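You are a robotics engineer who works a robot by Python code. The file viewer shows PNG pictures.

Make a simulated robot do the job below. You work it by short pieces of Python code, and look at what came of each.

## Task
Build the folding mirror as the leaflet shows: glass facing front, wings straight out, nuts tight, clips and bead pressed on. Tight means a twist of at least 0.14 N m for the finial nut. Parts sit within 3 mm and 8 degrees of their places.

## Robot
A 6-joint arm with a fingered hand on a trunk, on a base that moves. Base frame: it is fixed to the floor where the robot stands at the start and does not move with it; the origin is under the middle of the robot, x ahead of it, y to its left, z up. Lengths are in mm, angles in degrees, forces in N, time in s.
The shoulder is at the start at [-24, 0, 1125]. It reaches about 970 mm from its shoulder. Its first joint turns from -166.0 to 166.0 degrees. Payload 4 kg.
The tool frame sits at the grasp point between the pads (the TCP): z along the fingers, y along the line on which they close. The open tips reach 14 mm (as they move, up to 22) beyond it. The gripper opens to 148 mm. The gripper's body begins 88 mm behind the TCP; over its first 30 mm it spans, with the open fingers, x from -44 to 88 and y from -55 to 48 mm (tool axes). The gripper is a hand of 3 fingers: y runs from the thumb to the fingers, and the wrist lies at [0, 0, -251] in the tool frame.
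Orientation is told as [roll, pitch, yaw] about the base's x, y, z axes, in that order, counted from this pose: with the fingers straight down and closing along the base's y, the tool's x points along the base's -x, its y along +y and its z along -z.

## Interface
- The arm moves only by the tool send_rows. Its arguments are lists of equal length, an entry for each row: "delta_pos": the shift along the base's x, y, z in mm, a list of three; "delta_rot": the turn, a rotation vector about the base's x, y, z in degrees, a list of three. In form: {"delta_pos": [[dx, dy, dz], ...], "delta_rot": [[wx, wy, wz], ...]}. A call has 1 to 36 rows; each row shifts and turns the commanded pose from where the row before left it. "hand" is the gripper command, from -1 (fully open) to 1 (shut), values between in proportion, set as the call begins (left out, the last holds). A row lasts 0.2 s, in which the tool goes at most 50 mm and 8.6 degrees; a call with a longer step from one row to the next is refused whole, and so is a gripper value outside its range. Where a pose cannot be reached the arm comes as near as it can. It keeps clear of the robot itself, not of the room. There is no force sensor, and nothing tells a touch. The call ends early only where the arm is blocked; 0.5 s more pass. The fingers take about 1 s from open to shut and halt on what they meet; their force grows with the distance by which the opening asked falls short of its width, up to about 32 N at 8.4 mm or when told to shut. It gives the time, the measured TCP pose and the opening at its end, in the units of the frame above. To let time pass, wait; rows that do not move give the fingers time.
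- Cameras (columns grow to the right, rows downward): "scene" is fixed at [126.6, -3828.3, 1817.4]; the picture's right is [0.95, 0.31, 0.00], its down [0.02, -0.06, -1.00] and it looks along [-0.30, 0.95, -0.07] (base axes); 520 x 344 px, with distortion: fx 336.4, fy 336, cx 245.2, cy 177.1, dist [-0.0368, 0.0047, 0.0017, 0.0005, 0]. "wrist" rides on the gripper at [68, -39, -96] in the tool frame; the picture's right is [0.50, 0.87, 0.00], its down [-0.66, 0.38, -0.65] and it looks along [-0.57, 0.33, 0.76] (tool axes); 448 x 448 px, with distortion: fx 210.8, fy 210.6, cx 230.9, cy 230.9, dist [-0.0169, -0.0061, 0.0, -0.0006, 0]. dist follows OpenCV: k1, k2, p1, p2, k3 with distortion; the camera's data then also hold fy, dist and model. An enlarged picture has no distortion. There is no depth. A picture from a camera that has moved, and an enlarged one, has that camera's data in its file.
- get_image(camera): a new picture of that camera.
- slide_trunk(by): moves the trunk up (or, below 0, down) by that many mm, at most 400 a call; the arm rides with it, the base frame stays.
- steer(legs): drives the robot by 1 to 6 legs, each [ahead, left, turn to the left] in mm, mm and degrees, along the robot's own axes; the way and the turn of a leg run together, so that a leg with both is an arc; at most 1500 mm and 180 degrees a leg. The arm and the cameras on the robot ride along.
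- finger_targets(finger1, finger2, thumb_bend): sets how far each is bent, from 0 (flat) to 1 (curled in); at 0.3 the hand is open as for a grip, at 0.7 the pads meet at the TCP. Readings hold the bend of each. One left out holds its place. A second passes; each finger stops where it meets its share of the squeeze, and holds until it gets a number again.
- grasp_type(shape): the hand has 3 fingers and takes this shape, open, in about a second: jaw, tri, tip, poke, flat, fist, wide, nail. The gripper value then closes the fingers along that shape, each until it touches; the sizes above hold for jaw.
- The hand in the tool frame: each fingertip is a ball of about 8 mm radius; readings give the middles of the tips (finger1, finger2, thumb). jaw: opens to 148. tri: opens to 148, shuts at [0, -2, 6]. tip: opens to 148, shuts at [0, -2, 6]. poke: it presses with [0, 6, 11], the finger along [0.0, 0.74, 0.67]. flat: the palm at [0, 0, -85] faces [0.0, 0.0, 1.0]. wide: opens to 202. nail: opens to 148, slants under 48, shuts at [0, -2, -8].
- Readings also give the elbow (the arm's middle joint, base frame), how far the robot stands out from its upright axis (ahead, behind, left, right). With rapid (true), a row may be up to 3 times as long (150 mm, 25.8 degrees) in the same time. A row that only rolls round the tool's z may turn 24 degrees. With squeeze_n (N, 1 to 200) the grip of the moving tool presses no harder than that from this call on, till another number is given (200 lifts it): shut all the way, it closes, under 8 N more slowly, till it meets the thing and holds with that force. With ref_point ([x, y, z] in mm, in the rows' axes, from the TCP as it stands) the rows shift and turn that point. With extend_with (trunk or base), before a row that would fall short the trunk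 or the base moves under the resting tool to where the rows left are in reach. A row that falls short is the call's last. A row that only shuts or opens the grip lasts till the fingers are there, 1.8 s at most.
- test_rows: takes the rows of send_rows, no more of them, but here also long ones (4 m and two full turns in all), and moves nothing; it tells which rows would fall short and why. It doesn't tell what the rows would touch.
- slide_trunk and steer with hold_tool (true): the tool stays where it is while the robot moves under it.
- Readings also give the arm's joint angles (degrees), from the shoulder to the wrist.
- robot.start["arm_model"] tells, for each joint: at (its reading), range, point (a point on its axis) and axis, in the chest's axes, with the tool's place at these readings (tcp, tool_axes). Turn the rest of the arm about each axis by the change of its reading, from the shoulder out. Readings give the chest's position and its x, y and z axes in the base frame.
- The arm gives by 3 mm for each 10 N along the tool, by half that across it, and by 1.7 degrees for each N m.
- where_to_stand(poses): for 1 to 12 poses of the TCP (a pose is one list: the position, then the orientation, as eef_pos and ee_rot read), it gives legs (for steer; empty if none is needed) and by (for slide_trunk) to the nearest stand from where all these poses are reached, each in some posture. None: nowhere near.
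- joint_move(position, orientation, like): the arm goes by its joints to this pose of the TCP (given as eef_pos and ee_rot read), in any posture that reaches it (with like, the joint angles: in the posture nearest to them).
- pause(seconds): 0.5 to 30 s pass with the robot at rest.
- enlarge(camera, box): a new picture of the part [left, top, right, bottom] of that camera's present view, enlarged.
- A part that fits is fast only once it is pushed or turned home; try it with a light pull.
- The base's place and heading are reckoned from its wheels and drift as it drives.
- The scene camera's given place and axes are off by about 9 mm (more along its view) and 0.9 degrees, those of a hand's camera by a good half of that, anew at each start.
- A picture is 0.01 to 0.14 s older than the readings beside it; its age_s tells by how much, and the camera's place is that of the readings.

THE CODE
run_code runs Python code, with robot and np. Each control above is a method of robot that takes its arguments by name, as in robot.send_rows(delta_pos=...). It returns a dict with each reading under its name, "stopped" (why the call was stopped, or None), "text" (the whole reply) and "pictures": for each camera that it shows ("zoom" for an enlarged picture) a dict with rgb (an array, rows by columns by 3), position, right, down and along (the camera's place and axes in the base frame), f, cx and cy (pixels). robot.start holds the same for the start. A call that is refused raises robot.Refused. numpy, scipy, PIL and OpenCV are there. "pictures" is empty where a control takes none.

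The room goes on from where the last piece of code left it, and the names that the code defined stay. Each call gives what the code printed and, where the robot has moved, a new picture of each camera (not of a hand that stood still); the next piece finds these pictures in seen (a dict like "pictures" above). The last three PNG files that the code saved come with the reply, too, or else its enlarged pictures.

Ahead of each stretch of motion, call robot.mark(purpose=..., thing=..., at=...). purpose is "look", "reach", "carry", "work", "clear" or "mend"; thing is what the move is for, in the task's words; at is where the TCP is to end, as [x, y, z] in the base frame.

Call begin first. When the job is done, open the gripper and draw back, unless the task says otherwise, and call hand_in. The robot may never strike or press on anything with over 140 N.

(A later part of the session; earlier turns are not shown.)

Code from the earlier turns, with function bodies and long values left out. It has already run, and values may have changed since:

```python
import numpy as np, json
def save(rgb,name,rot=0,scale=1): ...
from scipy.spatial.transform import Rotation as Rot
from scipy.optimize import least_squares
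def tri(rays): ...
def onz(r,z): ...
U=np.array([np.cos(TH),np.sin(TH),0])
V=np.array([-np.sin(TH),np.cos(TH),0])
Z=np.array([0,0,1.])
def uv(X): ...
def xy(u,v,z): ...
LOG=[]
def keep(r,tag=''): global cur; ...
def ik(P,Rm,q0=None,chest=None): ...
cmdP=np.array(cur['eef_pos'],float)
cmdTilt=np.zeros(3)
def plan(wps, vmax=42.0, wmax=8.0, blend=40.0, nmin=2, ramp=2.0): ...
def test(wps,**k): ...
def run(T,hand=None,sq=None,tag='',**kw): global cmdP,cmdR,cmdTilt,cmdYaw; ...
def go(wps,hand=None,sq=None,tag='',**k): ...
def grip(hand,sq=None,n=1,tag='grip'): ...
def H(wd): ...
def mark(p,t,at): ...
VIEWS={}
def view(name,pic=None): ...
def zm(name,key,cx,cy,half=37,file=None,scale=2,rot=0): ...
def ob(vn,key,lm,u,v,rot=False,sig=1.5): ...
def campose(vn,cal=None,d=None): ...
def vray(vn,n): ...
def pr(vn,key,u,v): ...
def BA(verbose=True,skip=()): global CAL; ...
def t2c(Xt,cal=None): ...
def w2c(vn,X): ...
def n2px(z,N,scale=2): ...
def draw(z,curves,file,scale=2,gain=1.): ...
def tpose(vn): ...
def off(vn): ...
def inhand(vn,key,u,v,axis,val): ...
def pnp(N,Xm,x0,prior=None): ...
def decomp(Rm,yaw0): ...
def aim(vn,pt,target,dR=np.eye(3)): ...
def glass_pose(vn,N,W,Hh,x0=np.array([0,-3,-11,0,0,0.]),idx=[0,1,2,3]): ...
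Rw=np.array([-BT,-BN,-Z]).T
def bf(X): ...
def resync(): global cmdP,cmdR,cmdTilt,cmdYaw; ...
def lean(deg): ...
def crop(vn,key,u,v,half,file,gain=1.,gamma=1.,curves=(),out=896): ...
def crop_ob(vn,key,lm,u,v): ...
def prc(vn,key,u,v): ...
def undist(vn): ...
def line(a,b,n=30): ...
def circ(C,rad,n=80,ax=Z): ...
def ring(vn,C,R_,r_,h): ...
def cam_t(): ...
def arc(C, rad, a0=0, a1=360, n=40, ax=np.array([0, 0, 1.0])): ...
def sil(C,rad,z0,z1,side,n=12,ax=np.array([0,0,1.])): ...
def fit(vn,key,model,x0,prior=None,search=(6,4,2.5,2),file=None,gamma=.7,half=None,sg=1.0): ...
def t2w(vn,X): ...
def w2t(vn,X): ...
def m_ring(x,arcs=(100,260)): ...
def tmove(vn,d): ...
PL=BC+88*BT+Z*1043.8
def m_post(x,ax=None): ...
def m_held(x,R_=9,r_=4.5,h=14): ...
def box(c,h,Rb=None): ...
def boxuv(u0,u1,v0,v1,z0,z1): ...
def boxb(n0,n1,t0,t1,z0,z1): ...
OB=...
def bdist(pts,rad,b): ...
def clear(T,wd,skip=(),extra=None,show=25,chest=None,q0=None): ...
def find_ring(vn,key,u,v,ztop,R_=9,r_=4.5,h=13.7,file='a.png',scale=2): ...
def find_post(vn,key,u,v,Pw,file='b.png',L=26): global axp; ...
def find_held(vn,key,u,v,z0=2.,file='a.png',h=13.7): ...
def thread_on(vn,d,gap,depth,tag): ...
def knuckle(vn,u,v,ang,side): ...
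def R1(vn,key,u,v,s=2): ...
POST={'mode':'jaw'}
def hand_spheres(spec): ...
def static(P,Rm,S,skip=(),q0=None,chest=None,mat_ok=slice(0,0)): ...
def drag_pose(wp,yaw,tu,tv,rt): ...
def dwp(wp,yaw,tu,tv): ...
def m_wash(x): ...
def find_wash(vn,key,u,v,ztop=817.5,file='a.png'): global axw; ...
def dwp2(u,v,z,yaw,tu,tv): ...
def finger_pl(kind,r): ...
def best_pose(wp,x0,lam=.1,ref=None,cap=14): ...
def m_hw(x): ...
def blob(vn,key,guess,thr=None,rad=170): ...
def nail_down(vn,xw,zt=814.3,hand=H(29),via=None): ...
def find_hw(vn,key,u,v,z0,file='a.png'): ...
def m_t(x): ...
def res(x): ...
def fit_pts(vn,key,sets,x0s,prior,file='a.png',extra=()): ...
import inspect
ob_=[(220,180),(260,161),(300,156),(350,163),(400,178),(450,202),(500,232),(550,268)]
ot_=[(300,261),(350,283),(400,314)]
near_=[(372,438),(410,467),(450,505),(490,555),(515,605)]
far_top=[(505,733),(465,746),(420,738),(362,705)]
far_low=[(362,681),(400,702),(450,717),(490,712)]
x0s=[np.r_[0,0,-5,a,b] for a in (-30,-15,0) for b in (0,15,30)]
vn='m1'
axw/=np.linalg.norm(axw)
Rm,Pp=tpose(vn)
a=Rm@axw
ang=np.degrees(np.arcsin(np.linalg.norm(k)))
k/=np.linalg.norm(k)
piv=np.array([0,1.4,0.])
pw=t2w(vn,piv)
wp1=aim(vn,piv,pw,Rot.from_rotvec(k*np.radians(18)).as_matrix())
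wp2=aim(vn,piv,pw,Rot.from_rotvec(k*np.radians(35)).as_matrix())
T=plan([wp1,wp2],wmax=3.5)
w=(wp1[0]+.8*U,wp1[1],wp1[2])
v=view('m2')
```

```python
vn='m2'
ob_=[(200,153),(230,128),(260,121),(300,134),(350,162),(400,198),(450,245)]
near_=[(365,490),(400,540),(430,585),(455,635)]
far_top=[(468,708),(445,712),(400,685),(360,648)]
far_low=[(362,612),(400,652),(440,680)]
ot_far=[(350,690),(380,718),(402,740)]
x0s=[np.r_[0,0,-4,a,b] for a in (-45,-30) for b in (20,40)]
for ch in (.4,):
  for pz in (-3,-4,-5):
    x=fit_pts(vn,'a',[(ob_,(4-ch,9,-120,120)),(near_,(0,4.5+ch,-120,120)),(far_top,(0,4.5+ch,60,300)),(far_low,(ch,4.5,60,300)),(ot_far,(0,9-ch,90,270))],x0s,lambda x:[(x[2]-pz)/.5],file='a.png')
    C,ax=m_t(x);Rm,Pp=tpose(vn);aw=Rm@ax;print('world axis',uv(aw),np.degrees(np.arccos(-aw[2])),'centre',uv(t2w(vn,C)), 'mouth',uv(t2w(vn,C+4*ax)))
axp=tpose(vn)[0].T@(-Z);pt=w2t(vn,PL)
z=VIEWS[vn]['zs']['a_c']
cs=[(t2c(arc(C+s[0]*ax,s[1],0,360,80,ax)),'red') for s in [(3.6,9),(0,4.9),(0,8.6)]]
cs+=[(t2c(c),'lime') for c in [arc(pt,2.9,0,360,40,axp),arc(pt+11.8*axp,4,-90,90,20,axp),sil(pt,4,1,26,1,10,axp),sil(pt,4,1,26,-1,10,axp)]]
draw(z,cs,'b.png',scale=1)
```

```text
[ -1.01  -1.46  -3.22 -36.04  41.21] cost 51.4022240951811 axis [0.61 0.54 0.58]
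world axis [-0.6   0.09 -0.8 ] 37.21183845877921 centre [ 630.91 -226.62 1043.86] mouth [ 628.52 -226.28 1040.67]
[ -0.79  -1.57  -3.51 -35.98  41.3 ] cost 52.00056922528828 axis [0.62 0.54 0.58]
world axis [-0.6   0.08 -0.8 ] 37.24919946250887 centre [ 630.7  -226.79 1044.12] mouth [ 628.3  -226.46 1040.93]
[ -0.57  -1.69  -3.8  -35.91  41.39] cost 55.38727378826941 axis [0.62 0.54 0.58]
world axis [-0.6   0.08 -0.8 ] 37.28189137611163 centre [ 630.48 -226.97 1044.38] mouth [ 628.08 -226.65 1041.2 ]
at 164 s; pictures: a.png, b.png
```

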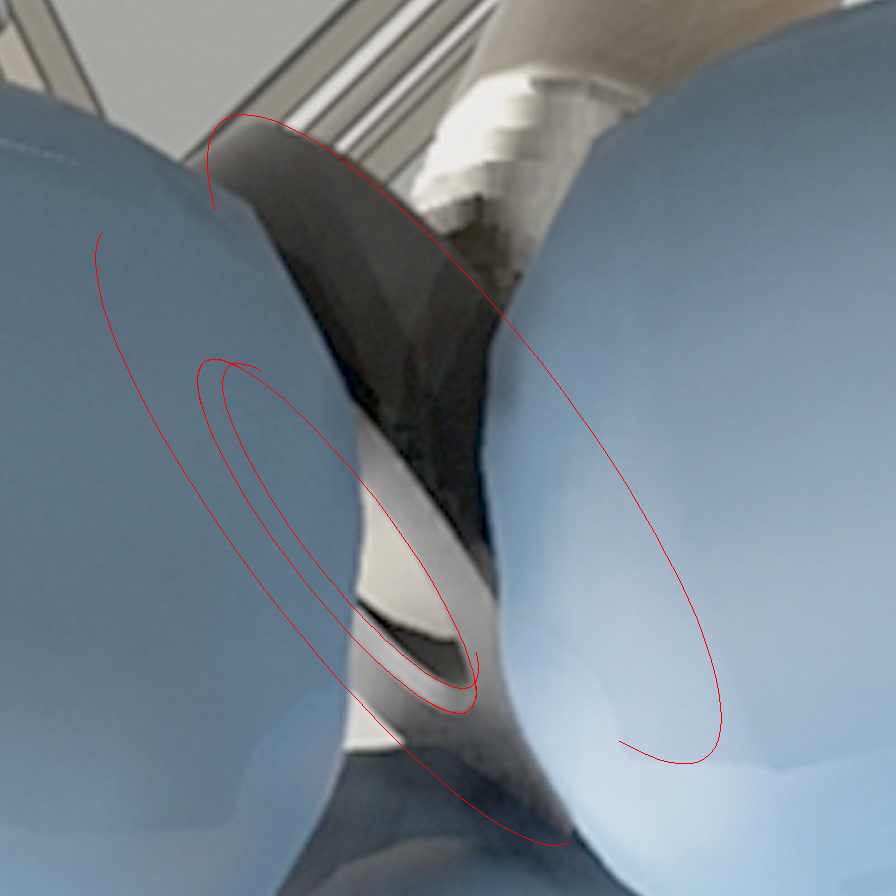

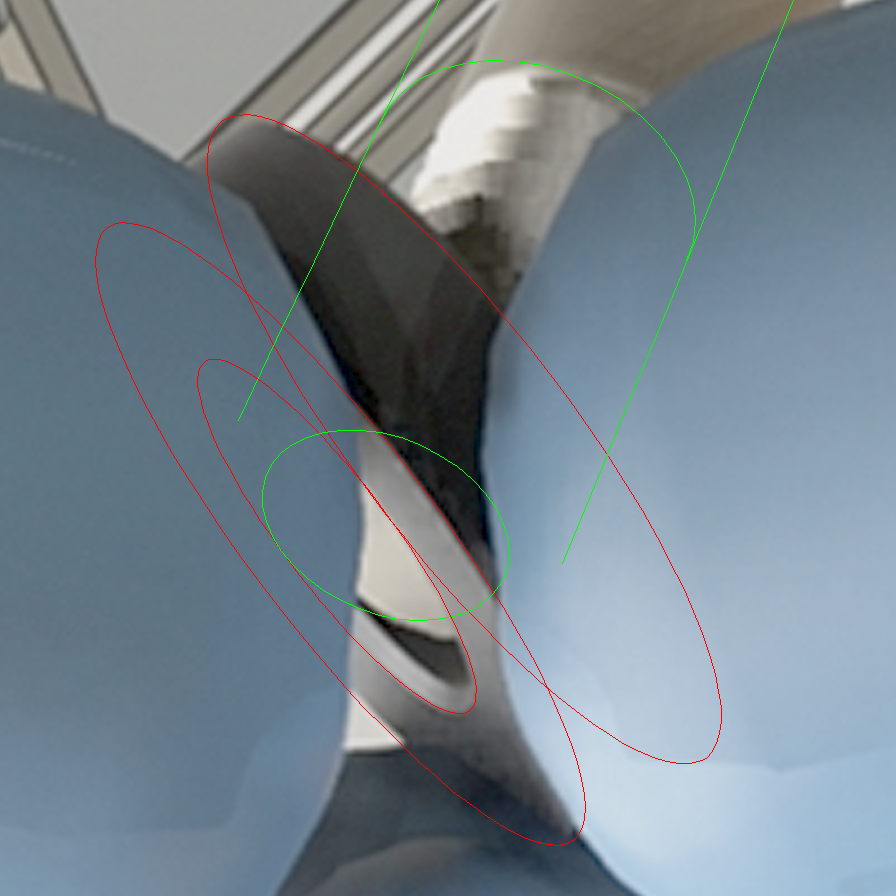

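```python
mark('mend','black washer',pw)
grip(H(22),n=3,tag='wa3_open')
v=view('m3'); v['sp']=(1.5,.2)
z=zm('m3','a',232,232,37)
q=crop('m3','a',448,448,300,'a.png',gamma=.55);print(cur['fingertips'])
print(w2t('m3',PL))
```

```text
wa3_open t 165.7 pos [665.8, 82.7, 1039.9] uv [ 630.78 -228.58 1039.9 ] rot [-13.8, -11.4, 58.4] w 20.9 j [-52.8, -1.4, 0.0, 132.1, -34.0, 44.4, -42.9] stop None
   err(meas-cmd) uv [ 1.43 -1.7  -0.44] rot [0.07 0.18 0.03] chest [488.5, -261.0, 1129.4]
[[15.7, 8.6, -7.6], [-16.9, 10.9, -7.8], [0.4, -18.3, -8.1]]
[ 0.06  0.81 -4.2 ]
at 166 s; pictures: scene, wrist, a.png
```

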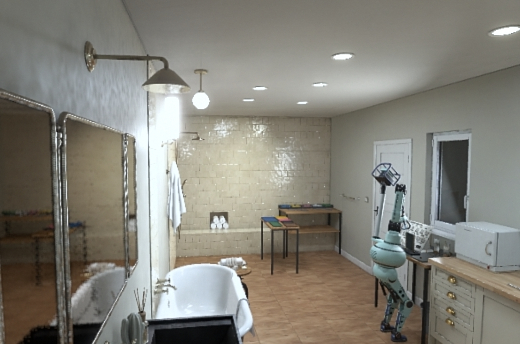

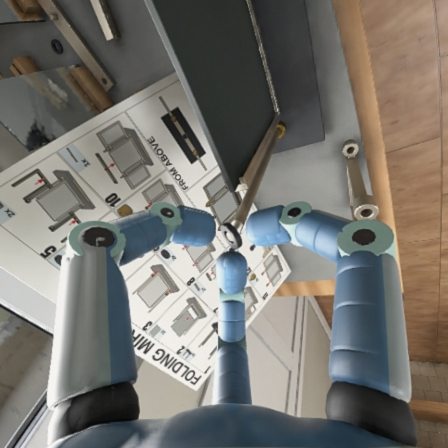

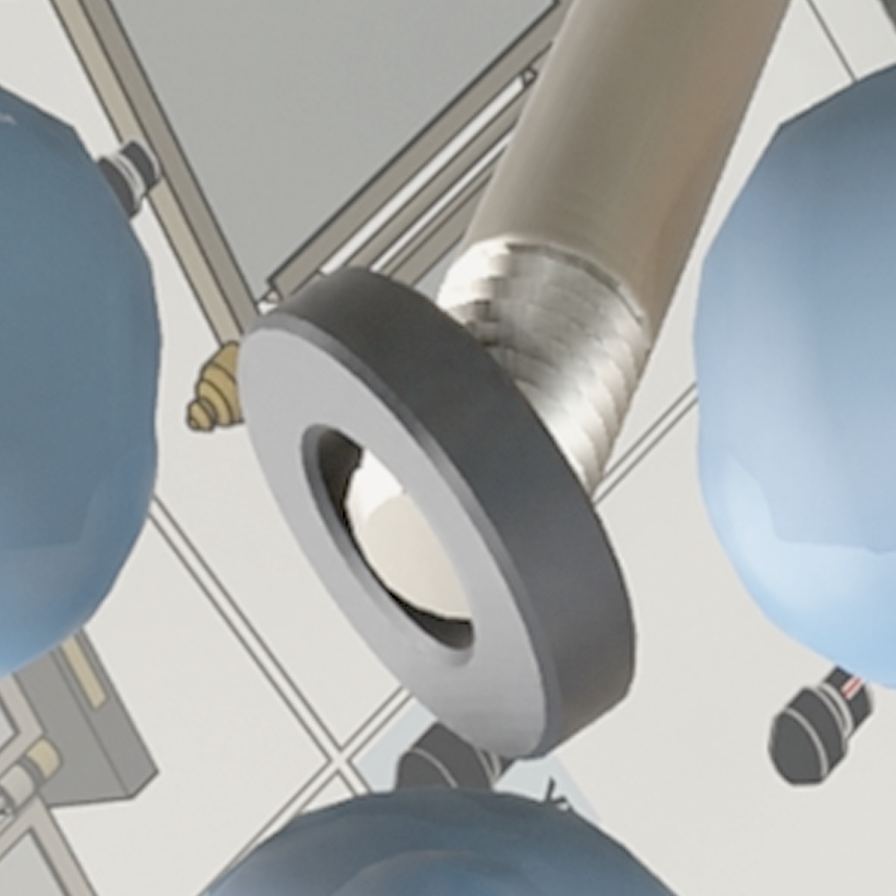

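```python
vn='m3'
ob_=[(370,269),(410,288),(460,328),(510,383),(560,452),(600,520),(625,585),(636,650)]
otn=[(290,331),(330,356),(380,402),(430,462),(480,545),(520,625),(543,700)]   # top face, near edge
otf=[(238,375),(250,440),(285,515),(335,600),(400,682),(460,735),(515,757)]
hole=[(303,450),(315,425),(345,430),(390,468),(430,520),(462,580),(477,635),(465,660),(430,652),(385,615),(340,555),(312,495)]
x0s=[np.r_[0,0,-4,a,b] for a in (-45,-30) for b in (20,40)]
x=fit_pts(vn,'a',[(ob_,(3.6,9,-120,120)),(otn,(0,8.6,-120,120)),(otf,(0,8.6,60,300)),(hole,(0,4.9,0,360))],x0s,lambda x:[(x[2]+5)/2],file='a.png')
C,ax=m_t(x);Rm,Pp=tpose(vn);aw=Rm@ax;print('world axis',uv(aw),np.degrees(np.arccos(-aw[2])),'centre',uv(t2w(vn,C)), 'mouth',uv(t2w(vn,C+4*ax)))
axp=tpose(vn)[0].T@(-Z);pt=w2t(vn,PL)
z=VIEWS[vn]['zs']['a_c']
cs=[(t2c(arc(C+s[0]*ax,s[1],0,360,80,ax)),'red') for s in [(3.6,9),(0,4.9),(0,8.6)]]
cs+=[(t2c(c),'lime') for c in [arc(pt,2.9,0,360,40,axp),arc(pt+11.8*axp,4,-90,90,20,axp),sil(pt,4,1,26,1,10,axp),sil(pt,4,1,26,-1,10,axp)]]
for t in cur['fingertips']:
    t=np.array(t);o=cam_t()[1];d=(t-o)/np.linalg.norm(t-o);cs.append((t2c(arc(t,8,0,360,40,np.cross(np.cross(d,[0,0,1.]),[0,0,1.])*0+d+1e-3)),'yellow'))
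draw(z,cs,'b.png',scale=1)
for t,r in LOG[-22:]: print(t,r['t'],uv(np.array(r['eef_pos'])),r['gripper_width'],r['fingertips'])
```

```text
[ -2.6    0.    -2.78 -40.25  36.13] cost 19.31458429722842 axis [0.54 0.6  0.59]
world axis [-0.56  0.18 -0.81] 36.24094283972425 centre [ 632.61 -226.02 1043.17] mouth [ 630.35 -225.31 1039.94]
wa2 over R 123.6 [ 606.66 -400.8  1061.1 ] 11.4 [[11.7, 6.0, -7.6], [-11.8, 6.3, -7.2], [0.4, -15.0, -8.2]]
washer on R 125.1 [ 606.53 -400.85 1040.7 ] 11.9 [[11.7, 6.0, -7.6], [-11.0, 5.7, -7.6], [0.4, -15.0, -8.2]]
through 126.0 [ 605.41 -401.06 1034.1 ] 12.0 [[12.1, 6.6, -9.0], [-11.9, 6.4, -7.5], [0.3, -13.5, -9.4]]
grip 127.3 [ 605.4  -401.73 1034.2 ] 24.8 [[18.1, 10.5, -8.4], [-17.7, 10.0, -8.3], [0.1, -21.3, -8.5]]
clear 128.3 [ 617.88 -401.69 1083.5 ] 25.4 [[17.9, 11.0, -7.9], [-17.7, 10.0, -8.3], [0.1, -21.3, -8.5]]
thumb 129.2 [ 617.88 -401.69 1083.4 ] 63.1 [[17.9, 11.0, -7.9], [-17.7, 10.0, -8.3], [0.2, -63.9, 4.0]]
over wa3 132.9 [ 983.32 -429.42  864.4 ] 71.3 [[17.9, 11.0, -7.9], [-17.7, 10.0, -8.3], [0.0, -72.9, 5.7]]
press wa3 133.9 [ 982.17 -427.71  850.3 ] 71.3 [[17.9, 11.0, -7.9], [-17.7, 10.0, -8.3], [-0.1, -72.2, 5.9]]
drag 1 136.0 [ 970.54 -375.21  846.6 ] 73.1 [[17.9, 11.0, -7.9], [-17.7, 10.0, -8.3], [0.3, -74.9, 6.0]]
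reseat 137.6 [ 972.45 -383.37  846.5 ] 71.2 [[17.9, 11.0, -7.9], [-17.7, 10.0, -8.3], [0.2, -72.9, 5.8]]
drag 2 139.9 [ 944.33 -322.91  850.3 ] 71.8 [[17.9, 11.0, -7.9], [-17.7, 10.0, -8.3], [0.6, -73.1, 6.4]]
lift 141.2 [ 944.19 -323.4   865.4 ] 71.1 [[17.9, 11.0, -7.9], [-17.7, 10.0, -8.3], [0.7, -71.4, 6.1]]
thumb 142.4 [ 944.1  -323.36  865.2 ] 36.1 [[17.9, 11.0, -7.9], [-17.7, 10.0, -8.3], [0.1, -34.5, 5.7]]
over wa3 144.7 [ 973.24 -378.94  845.2 ] 23.5 [[17.9, 11.0, -7.9], [-17.7, 10.0, -8.3], [-0.6, -23.0, -4.2]]
nails down 146.4 [ 970.41 -374.58  815.2 ] 28.8 [[19.9, 11.9, -7.1], [-18.1, 11.2, -8.3], [-0.3, -22.5, -7.6]]
grip 147.9 [ 970.37 -374.67  815.  ] 11.4 [[12.8, 6.8, -8.5], [-10.7, 6.1, -7.8], [-0.3, -14.5, -7.7]]
lift 149.0 [ 970.54 -375.21  835.7 ] 11.0 [[12.8, 6.8, -8.5], [-10.7, 6.1, -7.8], [-0.3, -14.5, -7.7]]
wa3 over L 153.3 [ 629.71 -227.37 1062.2 ] 11.9 [[12.8, 6.8, -8.5], [-10.8, 6.3, -8.1], [-0.3, -14.5, -7.7]]
washer on L 155.0 [ 631.2  -226.44 1036.5 ] 11.8 [[9.7, 6.6, -10.7], [-10.8, 6.3, -8.1], [-0.3, -14.5, -7.7]]
ease 156.1 [ 630.79 -226.57 1039.3 ] 11.1 [[12.5, 6.9, -9.1], [-11.8, 5.8, -8.2], [-0.7, -12.1, -9.7]]
wa3_lean1 164.3 [ 630.85 -225.36 1040.2 ] 10.4 [[10.8, 5.0, -10.0], [-11.0, 6.9, -8.2], [0.4, -11.5, -9.5]]
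wa3_open 165.7 [ 630.78 -228.58 1039.9 ] 20.9 [[15.7, 8.6, -7.6], [-16.9, 10.9, -7.8], [0.4, -18.3, -8.1]]
at 166 s; pictures: a.png, b.png
```

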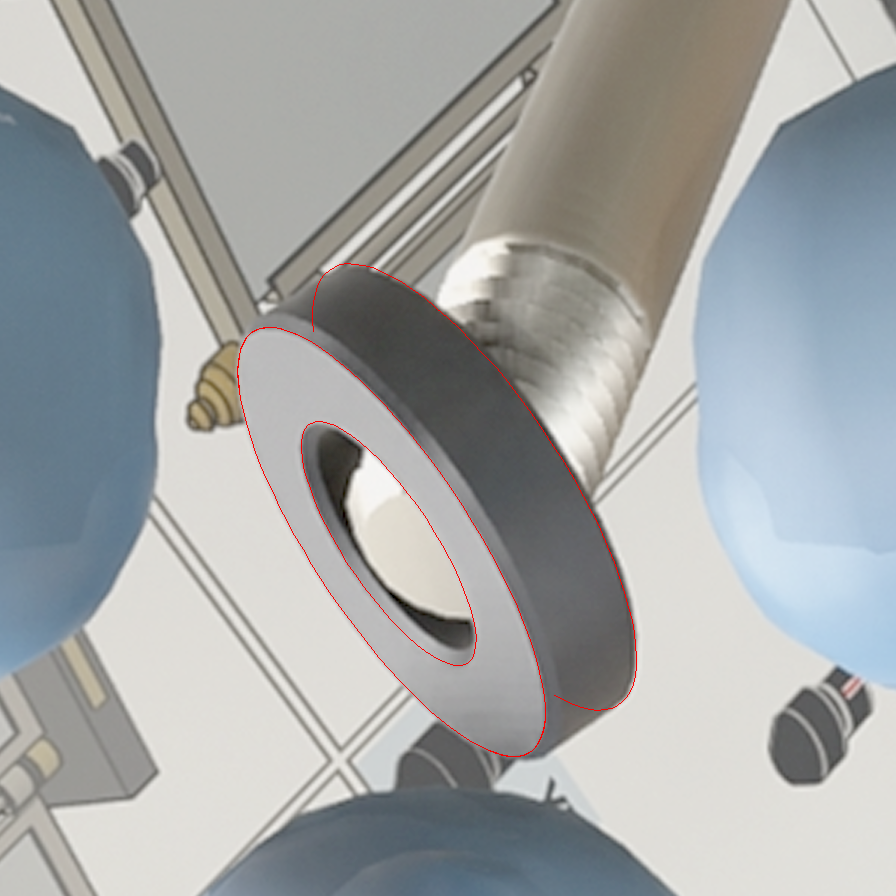

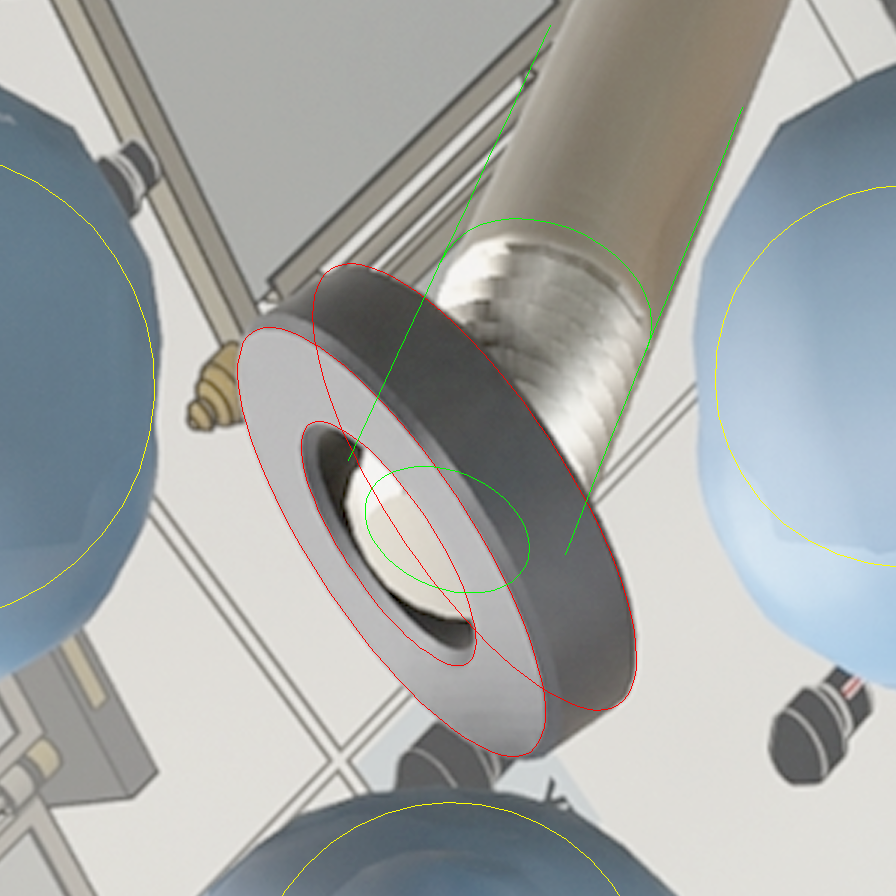

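```python
vn='m3'
PLp=xy(630.3,-225.9,1043.8)
hs=-.95*U+.31*V;hs/=np.linalg.norm(hs)
tb=np.array([0.2,-18.4,-8.1]);print('thumb now',uv(t2w(vn,tb)))
wa=aim(vn,tb,PLp-5*hs+9.6*Z);wb=aim(vn,tb,PLp+3.5*hs+9.4*Z);wc=aim(vn,tb,PLp+8*hs+7.5*Z)
print([uv(w[0]) for w in (wa,wb,wc)],uv(cmdP))
T=plan([wa,wb],vmax=3.5,blend=5);clear(T,21,show=40)
mark('mend','black washer',wb[0])
run(T,tag='wa3_stroke')
v=view('m4'); v['sp']=(1.5,.2)
z=zm('m4','a',205,225,50)
q=crop('m4','a',448,448,448,'a.png',gamma=.6);print(cur['fingertips'])
print(uv(t2w('m4',np.array(cur['fingertips'][2]))-PLp))
```

```text
thumb now [ 637.3  -242.6  1051.99]
[array([ 627.1 , -211.73, 1041.75]), array([ 619.02, -209.1 , 1041.55]), array([ 614.75, -207.7 , 1039.65])] [ 629.35 -226.88 1040.34]
clearance {'postL': (0.1, 4.5, 'finger'), 'glass': (23.2, 0.0, 'finger'), 'frame': (28.2, 0.0, 'finger')} rows 9 | q min [-57.  -1.   0. 130. -34.  45. -43.] max [-53.  -0.   0. 132. -34.  46. -40.]
wa3_stroke t 167.8 pos [648.1, 95.8, 1040.9] uv [ 620.95 -208.87 1040.9 ] rot [-13.8, -11.4, 58.4] w 20.9 j [-56.2, -0.2, 0.0, 130.7, -33.9, 45.9, -40.0] stop None
   err(meas-cmd) uv [ 1.93  0.22 -0.65] rot [0.07 0.18 0.03] chest [488.6, -261.1, 1129.4]
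[[15.7, 8.6, -7.6], [-16.9, 10.9, -7.8], [0.4, -18.3, -8.1]]
[-3.17  1.48  9.33]
at 168 s; pictures: scene, wrist, a.png
```

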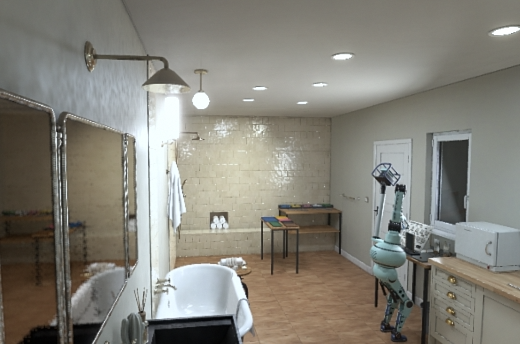

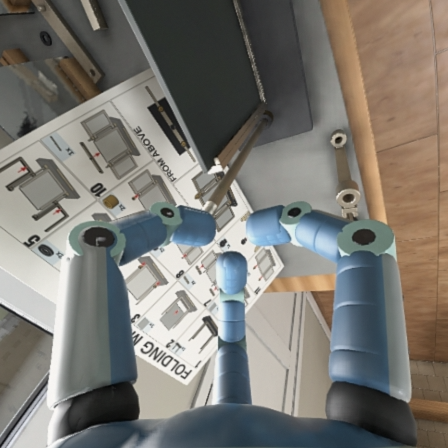

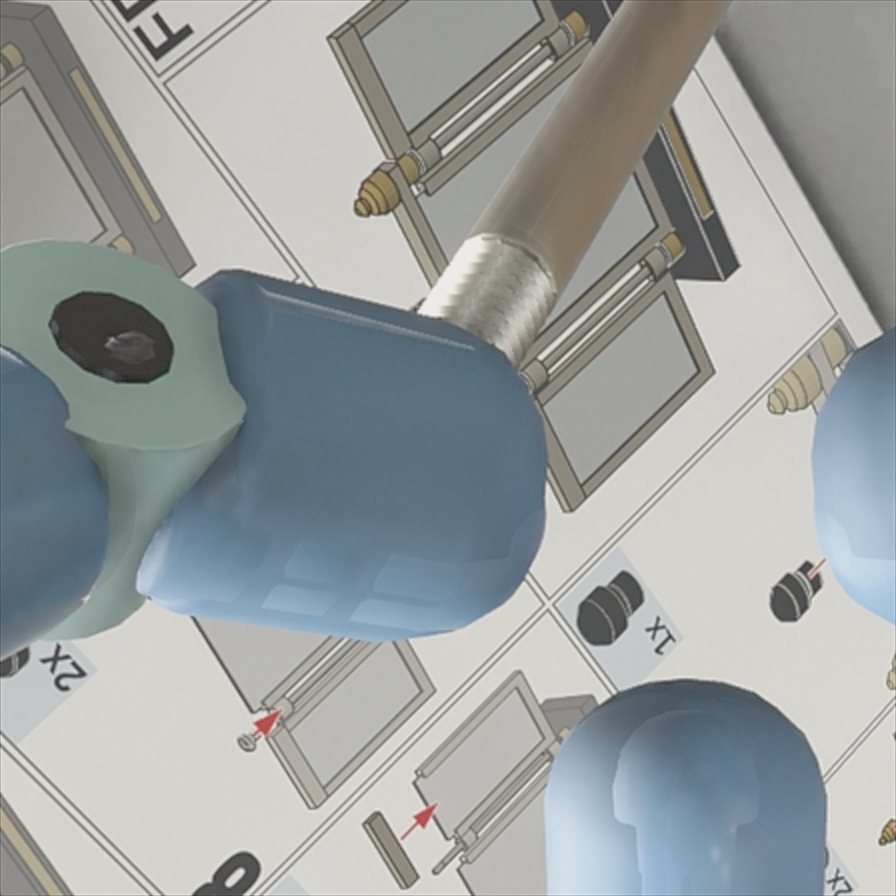

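```python
z=zm('m4','f',268,120,22,'a.png')
z=zm('m4','w',345,180,62,'b.png')
z=zm('m4','w2',347,203,24,'c.png')
print(OB['wing1'],OB['wing2'])
print([k for k in VIEWS])
```

```text
(array([558.79, 150.04, 890.5 ]), array([14. , 55. , 76.5]), array([[ 0.89, -0.45,  0.  ],
       [ 0.45,  0.89,  0.  ],
       [ 0.  ,  0.  ,  1.  ]])) (array([940.71, 327.8 , 890.5 ]), array([19. , 55. , 76.5]), array([[ 0.89, -0.45,  0.  ],
       [ 0.45,  0.89,  0.  ],
       [ 0.  ,  0.  ,  1.  ]]))
['gC_over', 'w0', 'w1', 'w2', 'gC_grip', 'mid1', 'base1', 'base2', 'base3', 'base4', 'base5', 'base6', 'base7', 'base8', 'base9', 'base10', 'base11', 'sp2_over', 'sp2_grip', 'sp2_post', 'sp2_on', 'sp3_over', 'sp3_grip', 'sp3_post', 'sp3_on', 'nail0', 'nail1', 'nail2', 'wa2_over', 'wa2_over2', 'wa2_over3', 'wa2_press', 'wa2_d1', 'wa2_over4', 'wa2_d2', 'wa2_d3', 'wa2_hov', 'wa2_hov2', 'wa2_hov3', 'wa2_down', 'wa2_grip', 'wa2_lift', 'wa2_post', 'wa2_on', 'wa2_on2', 'wa2_rel', 'wa3_over', 'wa3_d1', 'wa3_d2', 'wa3_hov', 'wa3_grip', 'wa3_post', 'wa3_on', 'wa3_on2', 'm1', 'm2', 'm3', 'm4']
at 168 s; pictures: a.png, b.png, c.png
```

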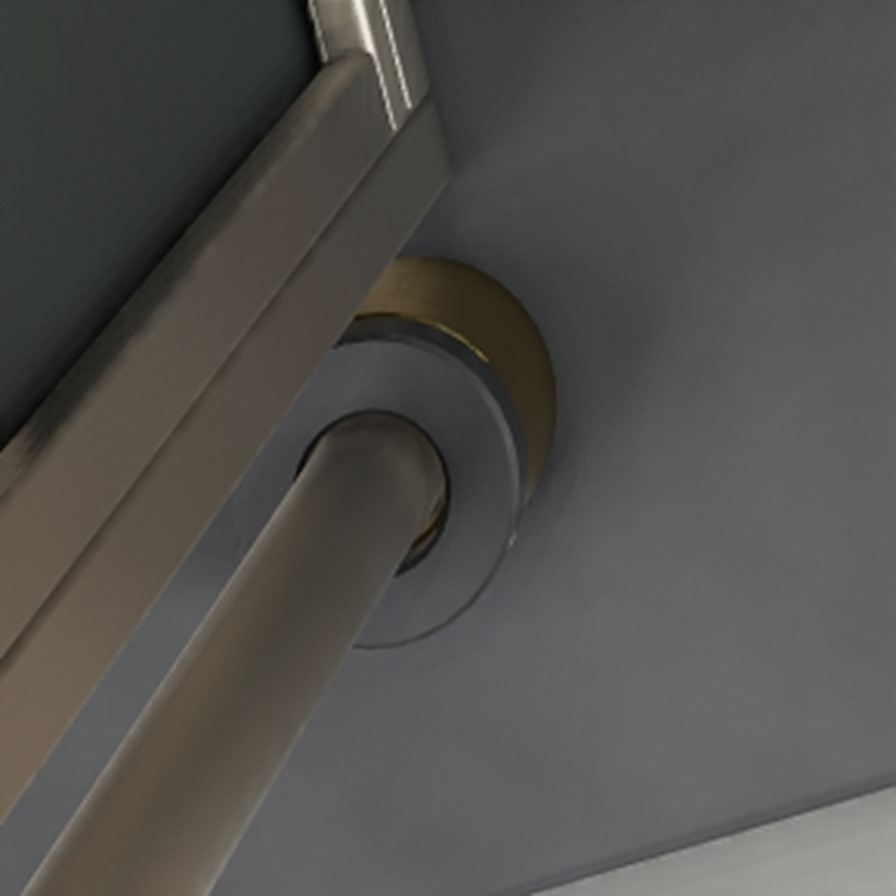

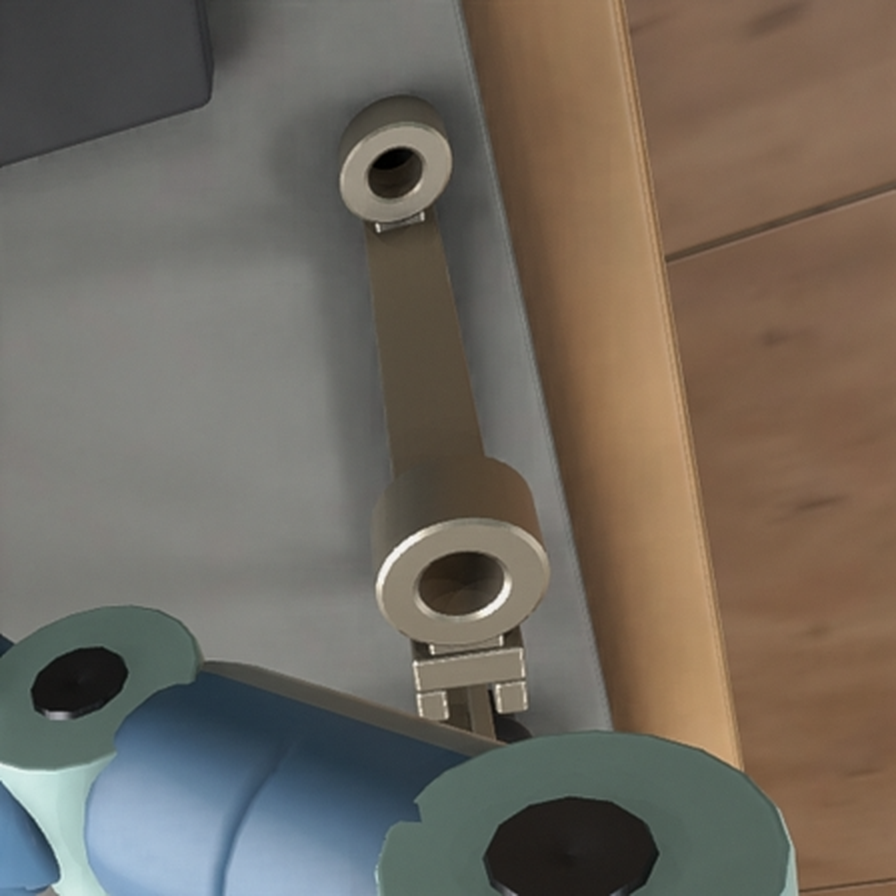

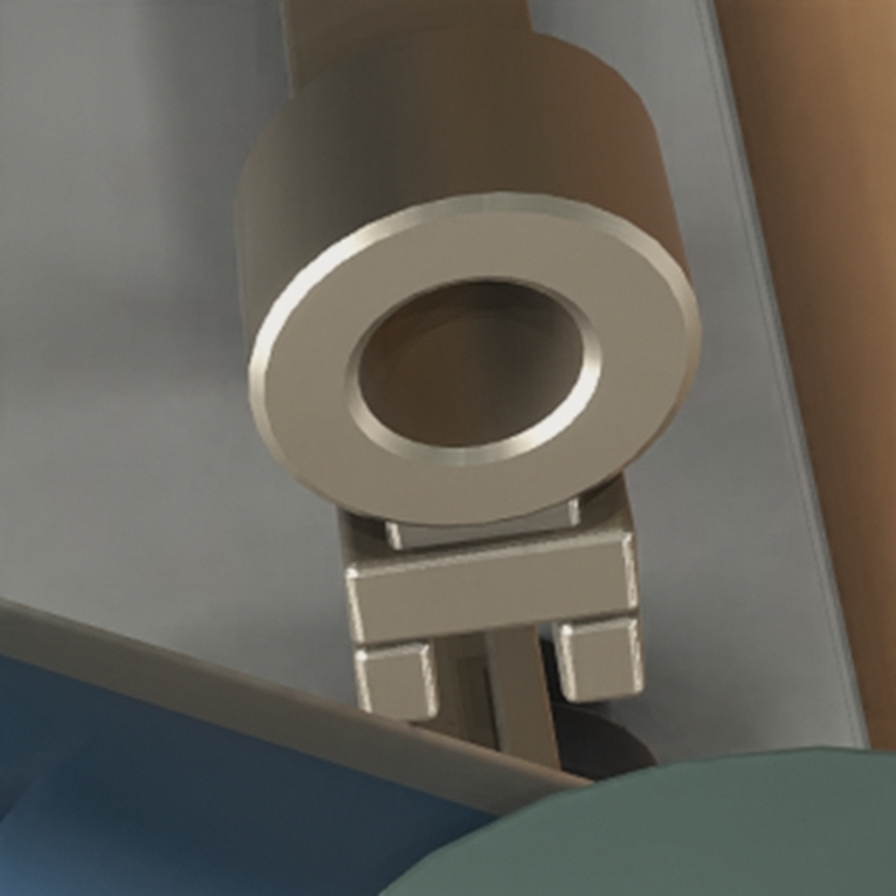

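```python
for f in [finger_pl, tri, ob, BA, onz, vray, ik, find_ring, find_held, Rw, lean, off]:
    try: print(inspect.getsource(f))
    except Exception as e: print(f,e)
for vn in ['sp3_post','wa3_post','sp3_on','wa3_on']:
    print(vn,list(VIEWS[vn]['zs'].keys()))
save(VIEWS['sp3_post']['zs']['w']['rgb'],'a.png',scale=2)
save(VIEWS['wa3_post']['zs']['w']['rgb'],'b.png',scale=2)
print(uv(onz(pr('m4','w2',610,760),820)) if True else 0)
```

```text
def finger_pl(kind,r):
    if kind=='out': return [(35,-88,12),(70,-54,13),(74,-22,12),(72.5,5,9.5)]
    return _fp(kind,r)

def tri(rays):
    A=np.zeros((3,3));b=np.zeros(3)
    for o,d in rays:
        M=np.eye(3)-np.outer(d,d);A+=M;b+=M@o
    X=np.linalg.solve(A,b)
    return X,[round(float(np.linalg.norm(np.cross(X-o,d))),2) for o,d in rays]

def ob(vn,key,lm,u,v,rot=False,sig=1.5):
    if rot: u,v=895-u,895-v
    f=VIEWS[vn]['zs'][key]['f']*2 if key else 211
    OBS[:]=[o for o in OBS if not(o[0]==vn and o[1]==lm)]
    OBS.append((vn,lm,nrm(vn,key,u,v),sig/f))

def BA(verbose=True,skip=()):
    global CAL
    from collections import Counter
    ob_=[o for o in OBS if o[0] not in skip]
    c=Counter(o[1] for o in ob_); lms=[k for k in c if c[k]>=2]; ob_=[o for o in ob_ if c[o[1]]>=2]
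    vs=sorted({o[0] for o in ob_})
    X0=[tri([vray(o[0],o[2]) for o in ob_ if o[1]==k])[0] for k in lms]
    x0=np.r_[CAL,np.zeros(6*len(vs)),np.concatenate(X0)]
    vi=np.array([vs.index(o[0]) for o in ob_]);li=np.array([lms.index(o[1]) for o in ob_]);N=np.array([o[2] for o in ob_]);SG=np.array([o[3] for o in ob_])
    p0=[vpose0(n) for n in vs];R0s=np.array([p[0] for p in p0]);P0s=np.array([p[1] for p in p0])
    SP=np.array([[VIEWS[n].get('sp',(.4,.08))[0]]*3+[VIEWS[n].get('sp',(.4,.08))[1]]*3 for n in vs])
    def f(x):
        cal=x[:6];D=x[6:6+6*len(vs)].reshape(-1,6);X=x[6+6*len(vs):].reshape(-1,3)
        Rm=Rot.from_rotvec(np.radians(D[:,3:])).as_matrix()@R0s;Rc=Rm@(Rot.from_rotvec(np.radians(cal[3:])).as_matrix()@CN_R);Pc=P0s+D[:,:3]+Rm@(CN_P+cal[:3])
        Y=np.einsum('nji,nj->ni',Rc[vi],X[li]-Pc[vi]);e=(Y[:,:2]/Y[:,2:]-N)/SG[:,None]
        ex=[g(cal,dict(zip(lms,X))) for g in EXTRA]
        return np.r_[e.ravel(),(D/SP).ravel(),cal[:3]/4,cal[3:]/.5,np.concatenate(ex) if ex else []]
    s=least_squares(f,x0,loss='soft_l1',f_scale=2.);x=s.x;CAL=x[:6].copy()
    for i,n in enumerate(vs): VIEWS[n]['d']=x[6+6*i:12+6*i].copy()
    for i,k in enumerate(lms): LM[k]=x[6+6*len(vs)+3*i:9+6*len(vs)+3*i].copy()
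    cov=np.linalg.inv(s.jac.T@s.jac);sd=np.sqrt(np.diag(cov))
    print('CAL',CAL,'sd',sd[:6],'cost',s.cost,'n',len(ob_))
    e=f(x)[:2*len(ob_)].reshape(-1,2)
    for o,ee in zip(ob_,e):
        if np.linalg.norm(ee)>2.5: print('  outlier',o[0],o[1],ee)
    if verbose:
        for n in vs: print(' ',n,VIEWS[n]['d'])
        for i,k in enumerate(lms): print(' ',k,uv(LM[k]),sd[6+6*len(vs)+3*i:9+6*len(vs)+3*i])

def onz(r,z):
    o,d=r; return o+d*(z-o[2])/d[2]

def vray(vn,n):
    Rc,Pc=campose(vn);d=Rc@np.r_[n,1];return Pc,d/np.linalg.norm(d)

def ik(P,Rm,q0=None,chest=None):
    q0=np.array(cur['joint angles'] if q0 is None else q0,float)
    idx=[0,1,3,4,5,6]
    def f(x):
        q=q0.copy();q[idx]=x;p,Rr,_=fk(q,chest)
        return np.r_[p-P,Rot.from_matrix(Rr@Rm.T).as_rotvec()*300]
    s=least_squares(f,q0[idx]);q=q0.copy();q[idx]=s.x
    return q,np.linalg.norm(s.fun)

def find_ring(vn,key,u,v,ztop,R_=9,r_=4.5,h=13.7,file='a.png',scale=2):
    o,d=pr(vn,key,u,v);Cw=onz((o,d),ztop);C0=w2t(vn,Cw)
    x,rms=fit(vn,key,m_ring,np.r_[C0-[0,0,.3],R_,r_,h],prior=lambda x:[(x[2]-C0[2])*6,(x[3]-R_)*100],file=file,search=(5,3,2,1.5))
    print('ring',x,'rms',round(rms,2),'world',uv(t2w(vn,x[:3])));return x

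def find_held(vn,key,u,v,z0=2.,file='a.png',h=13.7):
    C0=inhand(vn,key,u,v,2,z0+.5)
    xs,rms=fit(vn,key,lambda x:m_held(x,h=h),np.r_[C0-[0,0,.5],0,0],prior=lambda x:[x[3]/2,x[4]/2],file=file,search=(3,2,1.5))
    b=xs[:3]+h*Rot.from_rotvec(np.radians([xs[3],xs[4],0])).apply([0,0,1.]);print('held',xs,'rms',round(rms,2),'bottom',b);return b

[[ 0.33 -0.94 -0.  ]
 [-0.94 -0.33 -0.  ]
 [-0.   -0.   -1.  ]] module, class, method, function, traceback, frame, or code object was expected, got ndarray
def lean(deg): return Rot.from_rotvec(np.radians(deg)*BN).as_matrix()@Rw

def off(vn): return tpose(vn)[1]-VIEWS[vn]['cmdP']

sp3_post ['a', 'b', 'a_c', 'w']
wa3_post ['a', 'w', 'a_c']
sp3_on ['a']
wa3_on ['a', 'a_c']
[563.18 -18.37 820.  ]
at 168 s; pictures: a.png, b.png
```

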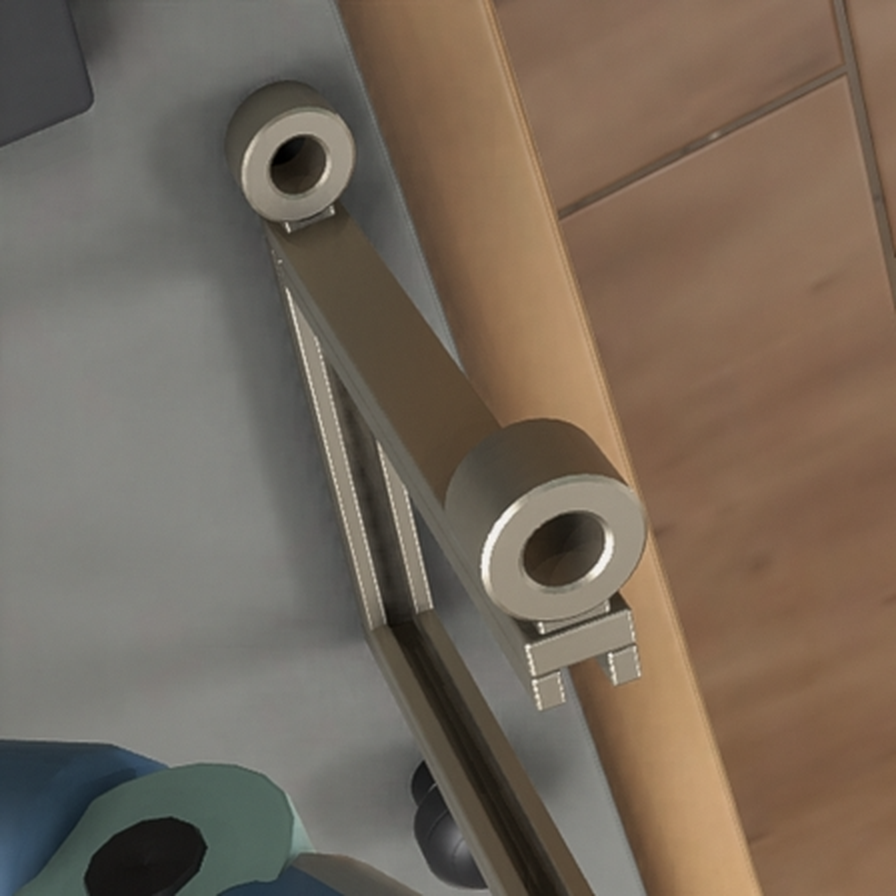

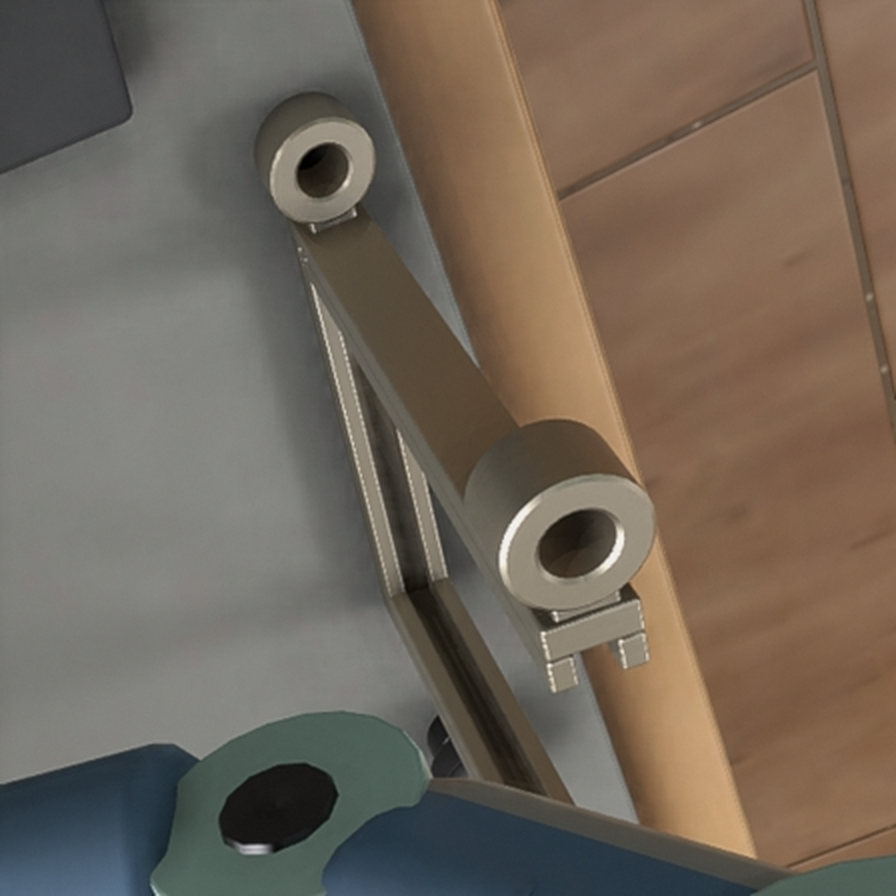

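```python
def wproj(vn,key,X,scale=2):
    Rc,Pc=campose(vn);Y=(np.atleast_2d(X)-Pc)@Rc;return n2px(VIEWS[vn]['zs'][key],Y[:,:2]/Y[:,2:],scale)
# params: u,v,ang(uv deg), H, kh, w0,w1,w2, th, sl, Wd, rail, R
def wpts(p):
    u,v,a,Hh,kh,w0,w1,w2,th,sl,Wd,rail=p[:12]
    O=xy(u,v,814);e=np.cos(np.radians(a))*U+np.sin(np.radians(a))*V;n=np.cross(e,Z)  # n -> +u side
    P=lambda s,m,z:O+s*e+m*n+z*Z
    return dict(top=P(0,0,Hh),bot=P(0,0,kh),lipP=P(w2,th,Hh),lipM=P(w2,-th,Hh),lipPi=P(w2,sl,Hh),lipMi=P(w2,-sl,Hh),webP=P(w0,th,Hh),webM=P(w0,-th,Hh),w1P=P(w1,th,Hh),w1M=P(w1,-th,Hh),oP=P(Wd,th,rail),oM=P(Wd,-th,rail))
obs=[('sp3_post','w',dict(top=(565,548),bot=(298,163),lipP=(539,711),lipM=(641,679),webP=(525,646),webM=(631,608),oP=(371,629),oM=(433,608))),
('wa3_post','w',dict(top=(578,543),bot=(323,169),lipP=(553,694),lipM=(651,661),webP=(540,632),webM=(641,598),oP=(387,597),oM=(447,578))),
('m4','w2',dict(top=(473,371),lipP=(358,724),lipM=(647,696),lipPi=(439,718),lipMi=(566,704),webP=(346,566),webM=(636,530),w1P=(353,646),w1M=(641,611))),
('m4','w',dict(bot=(396,172)))]
vs=['sp3_post','wa3_post','m4']
def res(p):
    M=wpts(p);r=[]
    for vn,key,d in obs:
        i=vs.index(vn)
        for k,px in d.items(): r+=list((wproj(vn,key,M[k]-p[12+3*i:15+3*i])[0]-px)/(3 if key=='w2' else 1.5))
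    return np.r_[r,p[12:]/.7,(p[11]-8)/2,(p[4]-16)/5]
s=least_squares(res,np.r_[562,-167,90,153,16,10.5,14,18,6.2,2.9,90,8,np.zeros(9)])
print(s.x,s.cost);sd=np.sqrt(np.diag(np.linalg.inv(s.jac.T@s.jac)));print(sd)
W1=s.x.copy()
```

```text
[ 558.22 -159.83   82.79  148.18   11.74   10.51   15.24   20.31    6.02    2.7    91.26    9.49    0.93    0.4     0.14   -0.43    0.04    0.13   -0.5
   -0.44   -0.37] 12.45003151709294
[0.43 1.07 0.19 1.44 2.46 0.15 0.21 0.2  0.06 0.09 1.07 1.83 0.44 0.46 0.56 0.44 0.46 0.55 0.46 0.47 0.53]
at 168 s; pictures: none, as the robot has not moved
```

```python
OB['wing1']=boxuv(549,578,-170,-58,814,965)
psiW=-160.3
hov=xy(558.5,-157.5,1052)
wps=[(cmdP+xy(-8,5,28),50,np.array(cmdTilt)*.5),(xy(585,-185,1075),-60,np.zeros(3)),(hov,psiW,np.zeros(3))]
T=plan(wps,wmax=8.4,blend=25);clear(T,21,show=40);test(wps,wmax=8.4,blend=25)
POST['mode']='jaw'
clear(np.array([np.r_[hov,psiW,0,0,0]]*2),148,show=40,q0=[-30,0,0,125,0,55,120])
Tg=np.array([np.r_[hov,psiW,0,0,0],np.r_[hov[:2],962,psiW,0,0,0]]);clear(Tg,52,show=60,q0=[-30,0,0,125,0,55,120])
Tg=np.array([np.r_[hov[:2],962,psiW,0,0,0],np.r_[hov[:2],1200,psiW,0,0,0],np.r_[PL[:2],1200,psiW,0,0,0],np.r_[PL[:2],1003,psiW,0,0,0]]);clear(Tg,24,show=60,q0=[-30,0,0,125,0,55,120])
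POST['mode']='nail'
```

```text
clearance {'postL': (0.3, 0.0, 'finger'), 'glass': (28.9, 0.0, 'finger'), 'frame': (37.1, 0.0, 'finger')} rows 31 | q min [-58.  -3.   0. 123. -34.  46. -45.] max [-52.   1.   0. 131.  -8.  54. 160.]
31 rows: every row is in reach
fingertips at the last pose, as now bent (base frame): [[589.0, 110.0, 1059.0], [558.0, 98.0, 1059.0], [564.0, 131.0, 1059.0]]
clearance {'postL': (5.1, 0.0, 'finger'), 'glass': (35.5, 1.0, 'finger'), 'frame': (38.9, 1.0, 'finger')} rows 1 | q min [-58.   1.   0. 124.  -8.  51. 160.] max [-58.   1.   0. 124.  -8.  51. 160.]
clearance {'wing1': (-17.5, 1.0, 'finger'), 'postL': (26.3, 1.0, 'finger'), 'frame': (37.7, 1.0, 'finger'), 'glass': (44.9, 1.0, 'finger')} rows 1 | q min [-58.   1.   0. 124. -11.  35. 160.] max [-56.  11.   0. 130.  -8.  51. 162.]
clearance {'wing1': (-17.5, 0.0, 'finger'), 'frame': (2.7, 3.0, 'finger'), 'postL': (6.1, 3.0, 'finger'), 'glass': (8.2, 3.0, 'finger')} rows 3 | q min [-60.  -9.   0. 107. -11.  35. 142.] max [-41.  11.   0. 130.  -5.  76. 162.]
at 168 s; pictures: scene, wrist
```

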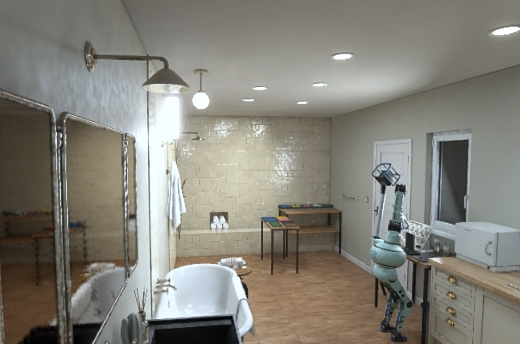

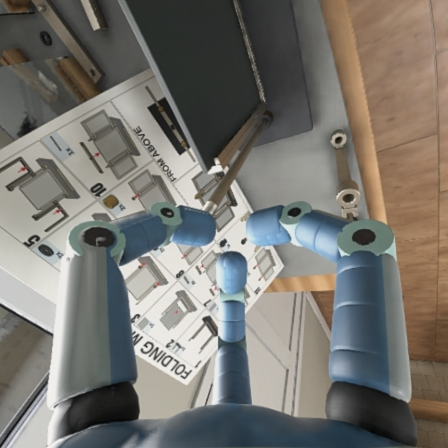

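```python
hov=xy(558.5,-157.5,1062)
wps=[(cmdP+xy(-6,4,28),52,np.array(cmdTilt)*.6),(xy(585,-185,1078),-60,np.zeros(3)),(hov,psiW,np.zeros(3))]
mark('reach','wing frame',hov)
go(wps,wmax=8.4,blend=25,sq=25,tag='w1_hover')
keep(robot.grasp_type(shape='jaw'),'jaw');POST['mode']='jaw'
v=view('w1_hov');v['sp']=(1.5,.2)
save(v['pic']['rgb'],'a.png',scale=2)
```

```text
w1_hover t 174.3 pos [570.2, 113.0, 1060.6] uv [ 559.35 -158.18 1060.6 ] rot [0.1, 0.1, -160.3] w 20.9 j [-57.4, 0.7, 0.0, 123.2, -8.1, 52.3, 159.7] stop None
   err(meas-cmd) uv [ 0.85 -0.68 -1.4 ] rot [-0.06 -0.13 -0.  ] chest [488.5, -261.0, 1129.4]
jaw t 175.2 pos [570.3, 113.0, 1060.6] uv [ 559.44 -158.23 1060.6 ] rot [-0.1, 0.0, -160.2] w 139.0 j [-57.4, 0.7, 0.0, 123.2, -8.1, 52.4, 159.6] stop None
at 175 s; pictures: scene, wrist, a.png
```

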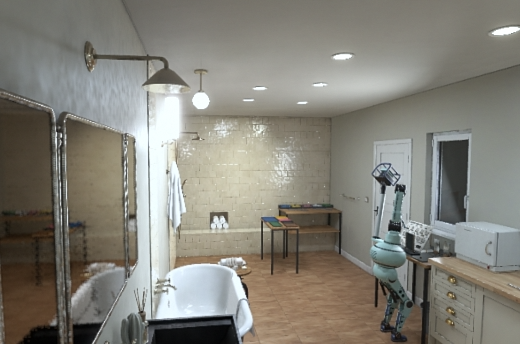

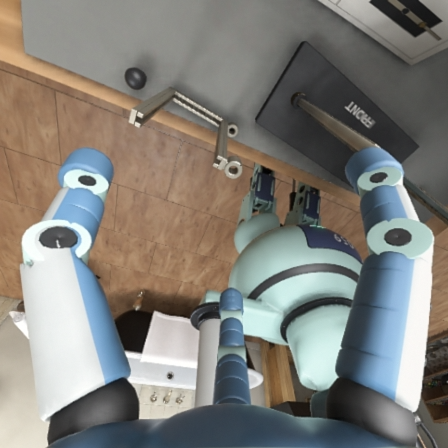

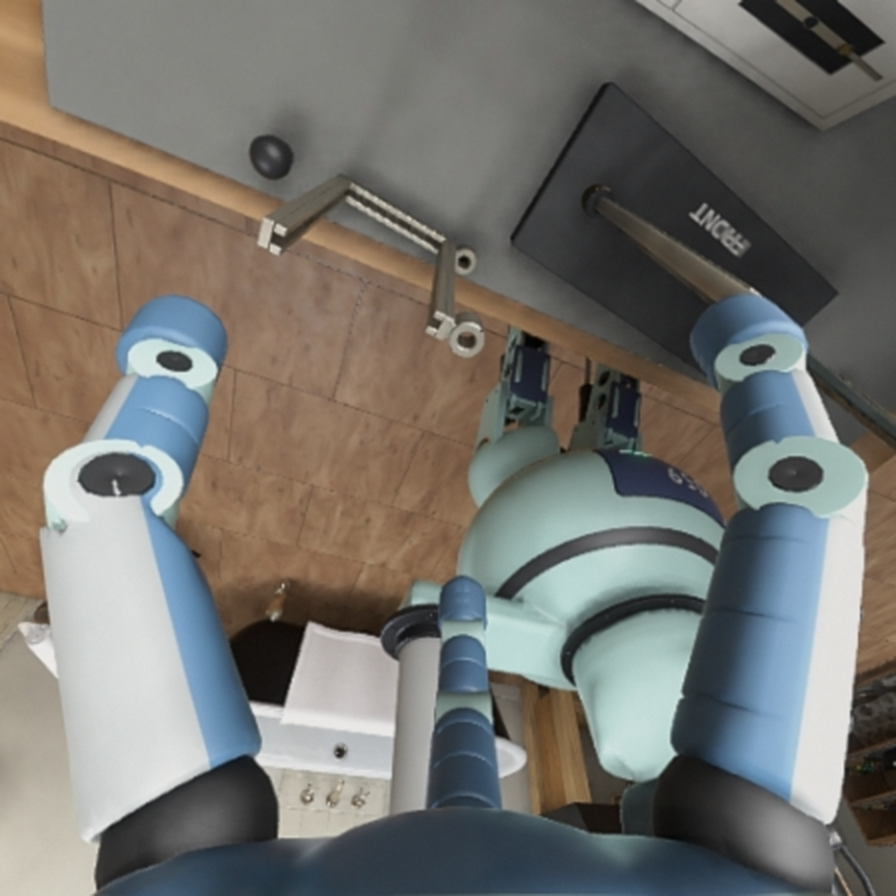

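```python
z=zm('w1_hov','w',186,133,62,'a.png')
z=zm('w1_hov','k',226,148,37,'b.png')
z=zm('w1_hov','bead',136,80,20,'c.png')
```

```text
at 175 s; pictures: a.png, b.png, c.png
```

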